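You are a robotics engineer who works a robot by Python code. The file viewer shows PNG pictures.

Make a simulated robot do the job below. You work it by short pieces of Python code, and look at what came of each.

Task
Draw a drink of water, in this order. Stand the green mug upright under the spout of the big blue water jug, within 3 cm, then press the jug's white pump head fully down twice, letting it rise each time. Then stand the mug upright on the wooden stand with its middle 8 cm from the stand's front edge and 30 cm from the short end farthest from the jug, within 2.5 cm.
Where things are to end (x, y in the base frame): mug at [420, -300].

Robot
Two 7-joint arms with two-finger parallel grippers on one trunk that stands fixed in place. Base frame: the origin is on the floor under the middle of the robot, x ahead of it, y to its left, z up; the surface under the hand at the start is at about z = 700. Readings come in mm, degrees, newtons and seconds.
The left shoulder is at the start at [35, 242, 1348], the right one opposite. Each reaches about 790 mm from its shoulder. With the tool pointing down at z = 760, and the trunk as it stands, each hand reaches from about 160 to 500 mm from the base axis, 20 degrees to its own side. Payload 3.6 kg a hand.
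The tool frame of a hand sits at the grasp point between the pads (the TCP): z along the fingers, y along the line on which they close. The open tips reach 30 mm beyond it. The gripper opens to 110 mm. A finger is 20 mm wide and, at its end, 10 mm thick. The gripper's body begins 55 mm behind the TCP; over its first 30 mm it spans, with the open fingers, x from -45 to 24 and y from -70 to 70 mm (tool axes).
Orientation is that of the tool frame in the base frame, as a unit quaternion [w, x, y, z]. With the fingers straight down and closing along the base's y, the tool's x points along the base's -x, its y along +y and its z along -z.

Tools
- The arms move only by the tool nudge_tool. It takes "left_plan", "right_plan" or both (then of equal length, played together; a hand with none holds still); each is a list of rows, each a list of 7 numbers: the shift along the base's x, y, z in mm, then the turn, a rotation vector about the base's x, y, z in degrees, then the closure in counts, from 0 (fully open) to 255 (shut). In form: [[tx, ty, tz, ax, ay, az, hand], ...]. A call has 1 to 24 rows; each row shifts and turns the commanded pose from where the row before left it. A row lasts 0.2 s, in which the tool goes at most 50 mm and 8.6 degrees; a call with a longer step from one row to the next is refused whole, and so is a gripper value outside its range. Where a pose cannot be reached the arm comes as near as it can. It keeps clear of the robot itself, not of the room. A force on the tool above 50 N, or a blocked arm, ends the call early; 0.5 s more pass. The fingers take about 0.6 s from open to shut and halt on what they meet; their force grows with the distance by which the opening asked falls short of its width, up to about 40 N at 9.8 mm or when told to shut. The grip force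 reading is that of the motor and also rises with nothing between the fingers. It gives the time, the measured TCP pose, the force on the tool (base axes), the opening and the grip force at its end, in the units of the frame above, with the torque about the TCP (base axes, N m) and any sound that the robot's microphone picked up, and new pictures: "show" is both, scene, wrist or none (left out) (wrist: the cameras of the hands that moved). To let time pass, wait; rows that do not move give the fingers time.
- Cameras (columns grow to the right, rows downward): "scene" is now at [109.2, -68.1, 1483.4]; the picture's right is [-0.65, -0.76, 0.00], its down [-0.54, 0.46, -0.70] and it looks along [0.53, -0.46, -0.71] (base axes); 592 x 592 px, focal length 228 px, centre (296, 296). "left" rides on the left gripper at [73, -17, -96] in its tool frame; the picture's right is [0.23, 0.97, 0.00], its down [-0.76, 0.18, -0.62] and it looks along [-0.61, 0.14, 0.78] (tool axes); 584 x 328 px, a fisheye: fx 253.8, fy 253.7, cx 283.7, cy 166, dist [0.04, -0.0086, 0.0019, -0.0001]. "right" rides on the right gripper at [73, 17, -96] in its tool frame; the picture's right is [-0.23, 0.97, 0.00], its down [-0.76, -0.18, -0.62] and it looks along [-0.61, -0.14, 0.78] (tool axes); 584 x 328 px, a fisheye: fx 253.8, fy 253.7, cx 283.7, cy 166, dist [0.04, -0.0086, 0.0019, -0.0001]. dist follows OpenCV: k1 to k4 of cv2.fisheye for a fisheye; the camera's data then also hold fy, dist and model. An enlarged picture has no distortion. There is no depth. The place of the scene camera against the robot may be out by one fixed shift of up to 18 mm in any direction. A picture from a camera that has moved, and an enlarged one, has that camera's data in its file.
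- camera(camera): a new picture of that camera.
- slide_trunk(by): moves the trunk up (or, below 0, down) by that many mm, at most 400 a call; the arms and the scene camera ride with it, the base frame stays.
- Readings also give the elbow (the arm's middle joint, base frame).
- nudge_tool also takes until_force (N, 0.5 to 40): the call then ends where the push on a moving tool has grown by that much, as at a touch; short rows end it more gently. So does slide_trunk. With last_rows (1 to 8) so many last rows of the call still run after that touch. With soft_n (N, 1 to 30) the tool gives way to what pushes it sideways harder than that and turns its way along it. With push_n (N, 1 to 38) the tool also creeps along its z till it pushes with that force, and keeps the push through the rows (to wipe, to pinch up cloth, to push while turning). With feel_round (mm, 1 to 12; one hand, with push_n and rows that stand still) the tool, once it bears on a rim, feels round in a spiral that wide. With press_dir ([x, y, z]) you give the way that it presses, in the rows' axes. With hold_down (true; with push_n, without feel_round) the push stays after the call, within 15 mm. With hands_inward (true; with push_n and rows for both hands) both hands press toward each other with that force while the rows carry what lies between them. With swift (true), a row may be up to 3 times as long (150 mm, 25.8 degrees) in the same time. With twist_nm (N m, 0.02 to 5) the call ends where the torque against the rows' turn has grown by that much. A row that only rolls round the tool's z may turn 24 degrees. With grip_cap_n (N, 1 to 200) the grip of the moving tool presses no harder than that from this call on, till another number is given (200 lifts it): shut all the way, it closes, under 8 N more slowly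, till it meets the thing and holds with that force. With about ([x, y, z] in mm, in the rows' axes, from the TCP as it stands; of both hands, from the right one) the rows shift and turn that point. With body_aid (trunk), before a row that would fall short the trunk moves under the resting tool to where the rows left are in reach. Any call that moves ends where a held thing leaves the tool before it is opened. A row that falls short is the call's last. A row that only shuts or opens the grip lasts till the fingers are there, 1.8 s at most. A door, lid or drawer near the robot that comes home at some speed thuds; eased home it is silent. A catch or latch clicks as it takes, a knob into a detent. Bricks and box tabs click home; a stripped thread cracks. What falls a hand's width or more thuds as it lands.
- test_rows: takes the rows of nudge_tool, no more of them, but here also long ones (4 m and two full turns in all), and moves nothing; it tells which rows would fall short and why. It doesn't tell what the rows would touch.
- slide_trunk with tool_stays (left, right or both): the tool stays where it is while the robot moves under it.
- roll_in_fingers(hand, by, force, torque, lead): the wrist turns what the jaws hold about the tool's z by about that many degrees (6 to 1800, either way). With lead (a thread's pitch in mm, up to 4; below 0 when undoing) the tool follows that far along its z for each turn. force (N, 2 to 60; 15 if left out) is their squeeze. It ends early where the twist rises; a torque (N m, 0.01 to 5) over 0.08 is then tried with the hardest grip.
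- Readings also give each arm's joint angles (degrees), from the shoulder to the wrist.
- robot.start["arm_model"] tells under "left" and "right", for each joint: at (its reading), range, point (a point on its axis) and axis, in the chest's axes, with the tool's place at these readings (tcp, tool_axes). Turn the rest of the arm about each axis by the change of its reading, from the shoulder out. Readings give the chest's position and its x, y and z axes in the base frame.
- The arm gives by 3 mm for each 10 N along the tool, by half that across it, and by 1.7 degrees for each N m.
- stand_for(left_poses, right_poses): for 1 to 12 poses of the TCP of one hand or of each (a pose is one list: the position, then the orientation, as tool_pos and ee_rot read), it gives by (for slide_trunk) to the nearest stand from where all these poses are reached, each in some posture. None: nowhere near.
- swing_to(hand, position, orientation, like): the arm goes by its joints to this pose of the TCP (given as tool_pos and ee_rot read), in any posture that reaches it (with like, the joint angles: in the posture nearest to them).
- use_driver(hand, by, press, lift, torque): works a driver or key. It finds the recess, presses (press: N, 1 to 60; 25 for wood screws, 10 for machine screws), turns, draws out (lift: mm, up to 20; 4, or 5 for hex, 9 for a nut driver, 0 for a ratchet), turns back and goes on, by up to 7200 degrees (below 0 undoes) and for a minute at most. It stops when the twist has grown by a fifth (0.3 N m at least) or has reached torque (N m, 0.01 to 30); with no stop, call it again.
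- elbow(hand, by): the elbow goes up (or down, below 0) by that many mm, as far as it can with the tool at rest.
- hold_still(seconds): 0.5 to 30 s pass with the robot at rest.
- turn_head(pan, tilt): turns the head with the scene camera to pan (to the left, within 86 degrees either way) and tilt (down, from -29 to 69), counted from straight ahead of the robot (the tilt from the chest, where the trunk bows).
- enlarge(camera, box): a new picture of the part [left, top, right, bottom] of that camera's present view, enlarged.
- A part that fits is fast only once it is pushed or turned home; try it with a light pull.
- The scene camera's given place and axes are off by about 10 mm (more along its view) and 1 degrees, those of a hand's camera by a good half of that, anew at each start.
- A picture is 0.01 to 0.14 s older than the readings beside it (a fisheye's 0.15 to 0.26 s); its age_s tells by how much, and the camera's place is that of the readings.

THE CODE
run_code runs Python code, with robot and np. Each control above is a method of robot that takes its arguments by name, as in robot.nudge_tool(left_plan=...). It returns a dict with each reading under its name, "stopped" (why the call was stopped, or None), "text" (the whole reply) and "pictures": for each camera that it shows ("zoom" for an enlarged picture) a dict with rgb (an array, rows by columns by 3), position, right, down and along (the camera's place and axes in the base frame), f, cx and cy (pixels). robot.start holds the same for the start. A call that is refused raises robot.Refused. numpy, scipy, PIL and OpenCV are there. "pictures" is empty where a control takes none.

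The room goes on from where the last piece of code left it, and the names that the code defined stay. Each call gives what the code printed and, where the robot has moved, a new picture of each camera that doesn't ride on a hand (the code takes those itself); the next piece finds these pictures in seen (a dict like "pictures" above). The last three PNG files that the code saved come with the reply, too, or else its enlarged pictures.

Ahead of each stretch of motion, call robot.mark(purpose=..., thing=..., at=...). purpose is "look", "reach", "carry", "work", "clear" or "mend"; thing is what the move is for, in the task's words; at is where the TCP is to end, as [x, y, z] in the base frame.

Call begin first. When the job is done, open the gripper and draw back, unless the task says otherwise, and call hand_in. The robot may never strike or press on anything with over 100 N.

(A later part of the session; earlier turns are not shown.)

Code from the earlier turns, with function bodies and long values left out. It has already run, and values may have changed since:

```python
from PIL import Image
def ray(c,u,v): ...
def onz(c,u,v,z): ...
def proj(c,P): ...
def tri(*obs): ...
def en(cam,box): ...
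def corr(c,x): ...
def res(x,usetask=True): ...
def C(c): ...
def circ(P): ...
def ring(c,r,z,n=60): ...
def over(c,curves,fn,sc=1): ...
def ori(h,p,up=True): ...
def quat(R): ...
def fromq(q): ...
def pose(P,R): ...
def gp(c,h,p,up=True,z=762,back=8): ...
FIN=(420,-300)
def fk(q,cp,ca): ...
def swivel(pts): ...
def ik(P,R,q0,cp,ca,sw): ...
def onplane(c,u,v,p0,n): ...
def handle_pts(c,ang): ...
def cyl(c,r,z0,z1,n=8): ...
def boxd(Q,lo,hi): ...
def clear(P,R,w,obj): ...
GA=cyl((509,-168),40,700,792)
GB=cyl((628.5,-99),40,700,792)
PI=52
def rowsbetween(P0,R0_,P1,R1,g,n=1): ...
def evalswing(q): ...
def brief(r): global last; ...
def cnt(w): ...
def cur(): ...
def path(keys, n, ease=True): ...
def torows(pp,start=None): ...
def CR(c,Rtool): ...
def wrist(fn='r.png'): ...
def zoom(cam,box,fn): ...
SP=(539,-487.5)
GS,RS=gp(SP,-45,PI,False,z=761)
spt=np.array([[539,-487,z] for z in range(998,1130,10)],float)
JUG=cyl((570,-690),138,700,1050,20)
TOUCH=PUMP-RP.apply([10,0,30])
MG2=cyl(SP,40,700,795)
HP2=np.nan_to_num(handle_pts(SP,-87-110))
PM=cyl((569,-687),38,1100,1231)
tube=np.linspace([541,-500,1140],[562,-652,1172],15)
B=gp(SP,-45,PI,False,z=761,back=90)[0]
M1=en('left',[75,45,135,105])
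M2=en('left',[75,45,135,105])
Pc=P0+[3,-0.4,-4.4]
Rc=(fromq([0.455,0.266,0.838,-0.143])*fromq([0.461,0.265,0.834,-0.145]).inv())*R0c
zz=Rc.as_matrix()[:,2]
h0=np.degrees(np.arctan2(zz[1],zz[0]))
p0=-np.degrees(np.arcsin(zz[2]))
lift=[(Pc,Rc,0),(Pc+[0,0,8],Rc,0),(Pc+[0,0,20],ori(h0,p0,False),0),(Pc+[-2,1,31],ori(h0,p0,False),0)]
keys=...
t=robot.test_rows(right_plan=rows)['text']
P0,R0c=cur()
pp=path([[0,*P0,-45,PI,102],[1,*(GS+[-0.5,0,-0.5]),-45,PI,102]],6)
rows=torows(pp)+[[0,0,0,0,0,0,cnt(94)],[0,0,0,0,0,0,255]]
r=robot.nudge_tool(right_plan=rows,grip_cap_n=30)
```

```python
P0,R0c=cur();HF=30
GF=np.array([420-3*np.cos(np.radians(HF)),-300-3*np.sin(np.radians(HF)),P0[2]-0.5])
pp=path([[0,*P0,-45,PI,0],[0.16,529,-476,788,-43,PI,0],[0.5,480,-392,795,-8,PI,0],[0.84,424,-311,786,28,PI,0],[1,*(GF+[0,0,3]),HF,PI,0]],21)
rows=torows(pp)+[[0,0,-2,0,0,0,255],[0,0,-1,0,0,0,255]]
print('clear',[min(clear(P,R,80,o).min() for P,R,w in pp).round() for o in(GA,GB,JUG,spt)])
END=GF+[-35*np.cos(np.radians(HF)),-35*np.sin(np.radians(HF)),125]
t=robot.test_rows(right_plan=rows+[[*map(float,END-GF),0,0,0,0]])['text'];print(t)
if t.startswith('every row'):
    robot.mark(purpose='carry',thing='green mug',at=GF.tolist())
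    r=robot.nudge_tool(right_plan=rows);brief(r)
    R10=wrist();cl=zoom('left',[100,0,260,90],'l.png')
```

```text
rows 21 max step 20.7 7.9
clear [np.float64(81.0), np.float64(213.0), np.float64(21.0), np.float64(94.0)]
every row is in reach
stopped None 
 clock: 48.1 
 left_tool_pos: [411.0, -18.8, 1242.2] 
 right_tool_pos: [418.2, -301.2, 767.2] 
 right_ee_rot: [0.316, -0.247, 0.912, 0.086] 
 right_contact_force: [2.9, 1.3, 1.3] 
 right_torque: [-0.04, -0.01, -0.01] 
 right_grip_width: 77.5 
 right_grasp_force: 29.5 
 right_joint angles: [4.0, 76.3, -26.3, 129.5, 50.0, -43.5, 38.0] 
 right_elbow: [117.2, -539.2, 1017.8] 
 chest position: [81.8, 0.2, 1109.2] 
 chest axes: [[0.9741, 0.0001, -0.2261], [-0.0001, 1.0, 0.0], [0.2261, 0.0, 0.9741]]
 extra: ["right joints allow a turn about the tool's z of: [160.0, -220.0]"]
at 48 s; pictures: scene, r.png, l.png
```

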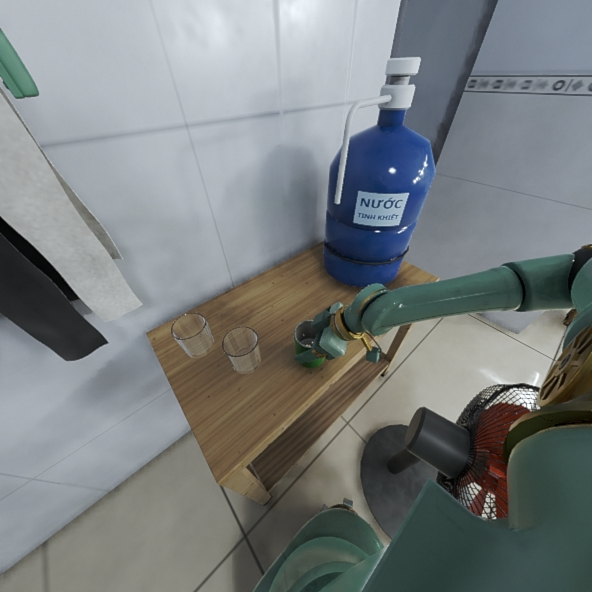

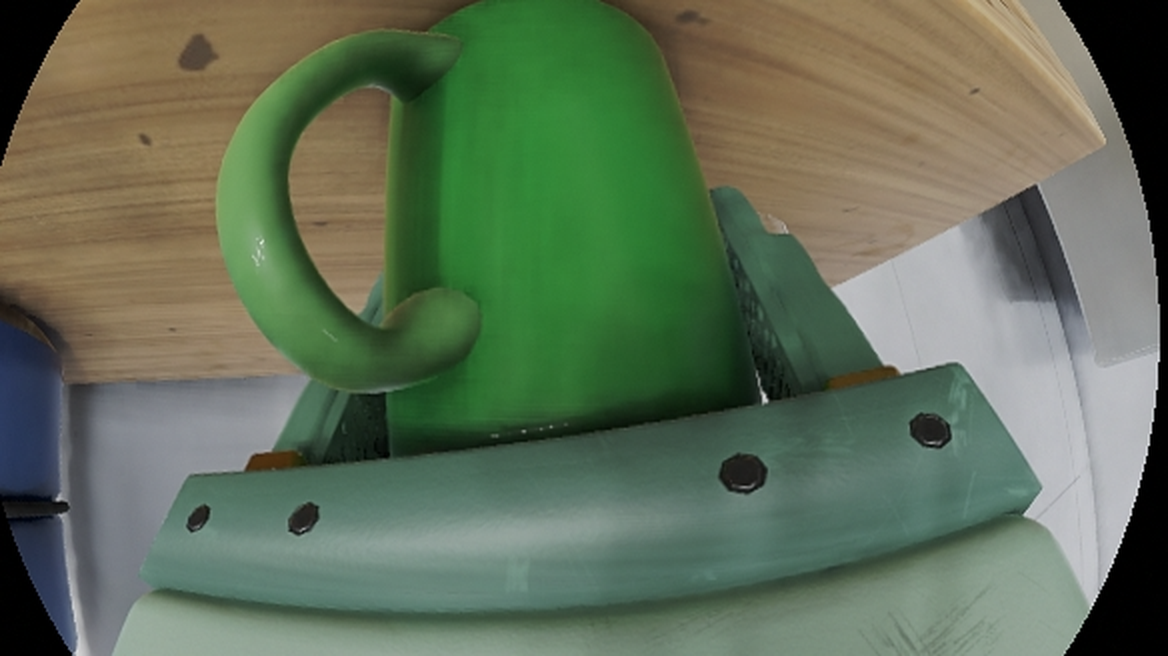

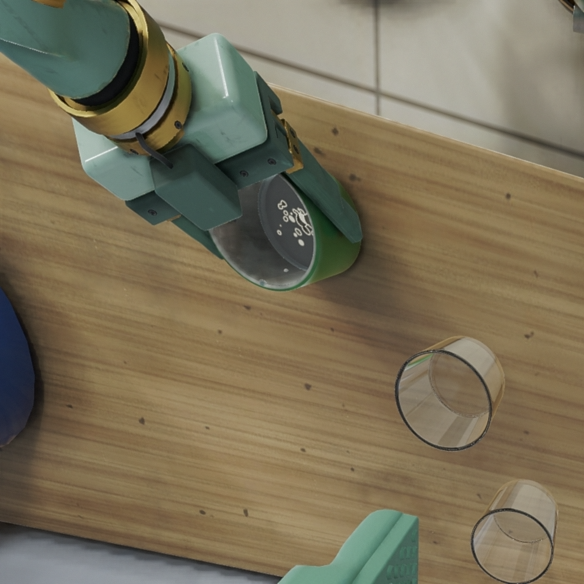

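```python
END=GF+[-35*np.cos(np.radians(HF)),-35*np.sin(np.radians(HF)),150]
pp=path([[0,*GF,HF,PI,110],[1,*END,HF,PI,110]],7)
rows=[[0,0,0,0,0,0,0]]+torows(pp)
t=robot.test_rows(right_plan=rows)['text'];print(t)
if t.startswith('every row'):
    robot.mark(purpose='clear',thing='green mug',at=END.tolist())
    r=robot.nudge_tool(right_plan=rows);brief(r)
    c=zoom('scene',[140,230,445,490],'s.png');cl=zoom('left',[100,0,260,90],'l.png')
    cv=[ring(FIN,40,794),ring(FIN,39,701),ring((509,-168),40,791),ring((628.5,-99),40,791)]
    over(c,cv,'s.png');over(cl,cv,'l.png')
```

```text
rows 7 max step 27.9 0.0
right hand would fall short: row 7, 8 (row 7: joint 4 at its end (1 is at the shoulder); short by 12.0 mm and 0.0 degrees; the last pose is in reach with the trunk moved by 50.0 mm; with body_aid the robot looks for a place from which the rows are in reach)
at 48 s; pictures: scene
```

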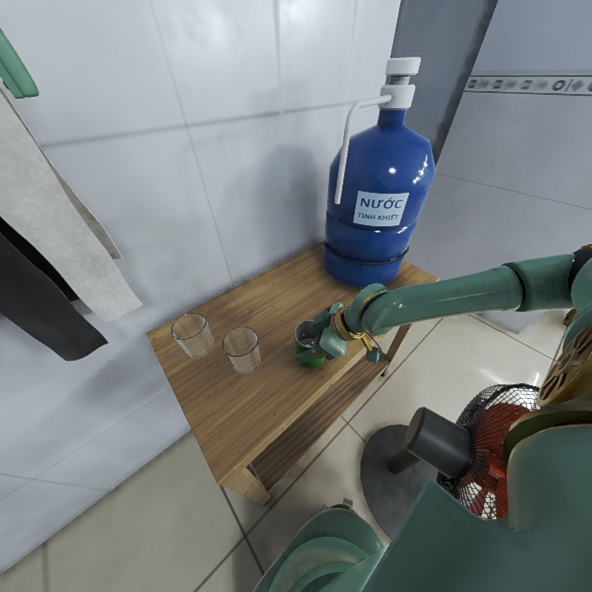

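```python
MID=GF+[-18*np.cos(np.radians(HF)),-18*np.sin(np.radians(HF)),70];END=np.array([395,-385,935.])
pp=[(GF+(MID-GF)*s,ori(HF,PI,False),110) for s in (0,0.2,0.57,1)]+[(np.array(p,float),ori(HF,PI,False),110) for p in ([398,-320,868],[396,-338,896],[395,-358,917],[395,-375,930],END)]
rows=[[0,0,0,0,0,0,0]]+torows(pp)
print([min(clear(P,R,w,o).min() for P,R,w in pp).round() for o in(cyl(FIN,40,700,795),np.nan_to_num(handle_pts(FIN,HF-152)),JUG,spt)])
t=robot.test_rows(right_plan=rows)['text'];print(t)
if t.startswith('every row'):
    robot.mark(purpose='clear',thing='green mug',at=END.tolist())
    r=robot.nudge_tool(right_plan=rows);brief(r)
    c=zoom('scene',[140,230,445,490],'s.png');cl=zoom('left',[100,0,260,90],'l.png')
    cv=[ring(FIN,40,794),ring(FIN,39,701),ring((509,-168),40,791),ring((628.5,-99),40,791)]
    over(c,cv,'s.png');over(cl,cv,'l.png')
```

```text
rows 8 max step 33.3 0.0
[np.float64(10.0), np.float64(18.0), np.float64(144.0), np.float64(116.0)]
every row is in reach
stopped None 
 clock: 51.4 
 left_tool_pos: [410.9, -19.2, 1242.1] 
 right_tool_pos: [392.1, -384.1, 934.6] 
 right_ee_rot: [0.314, -0.246, 0.913, 0.087] 
 right_contact_force: [-0.6, -0.3, 0.0] 
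 right_torque: [-0.01, -0.06, 0.0] 
 right_grip_width: 109.5 
 right_grasp_force: 0.1 
 right_joint angles: [12.9, 136.6, -39.9, 136.3, 42.1, 9.6, 52.6] 
 right_elbow: [127.2, -470.6, 1319.0] 
 chest position: [81.8, 0.0, 1109.1] 
 chest axes: [[0.9741, 0.0, -0.2262], [0.0, 1.0, 0.0002], [0.2262, -0.0002, 0.9741]]
 extra: ["right joints allow a turn about the tool's z of: [150.0, -330.0]"]
at 51 s; pictures: scene, s.png, l.png
```

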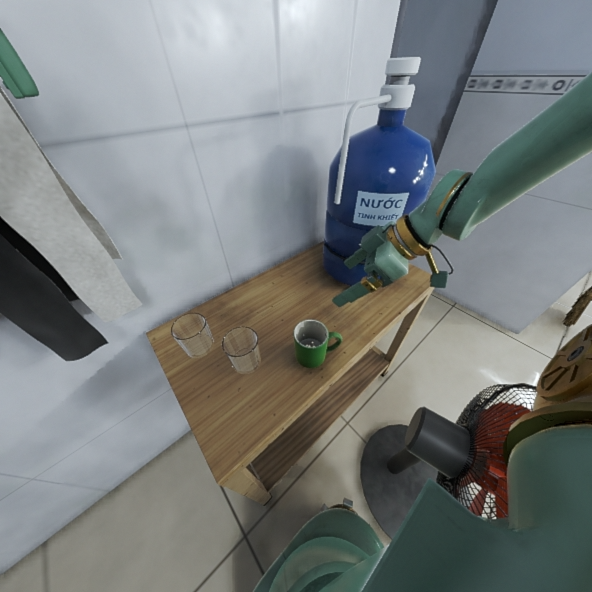

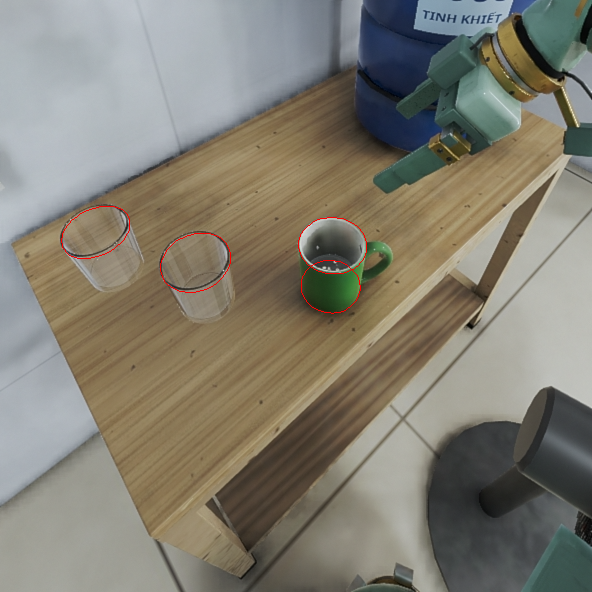

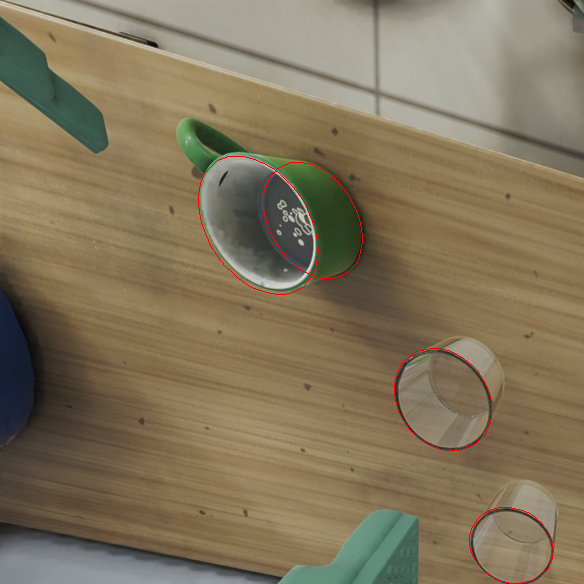

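Request:
hand_in()

```text
Handed in.
```

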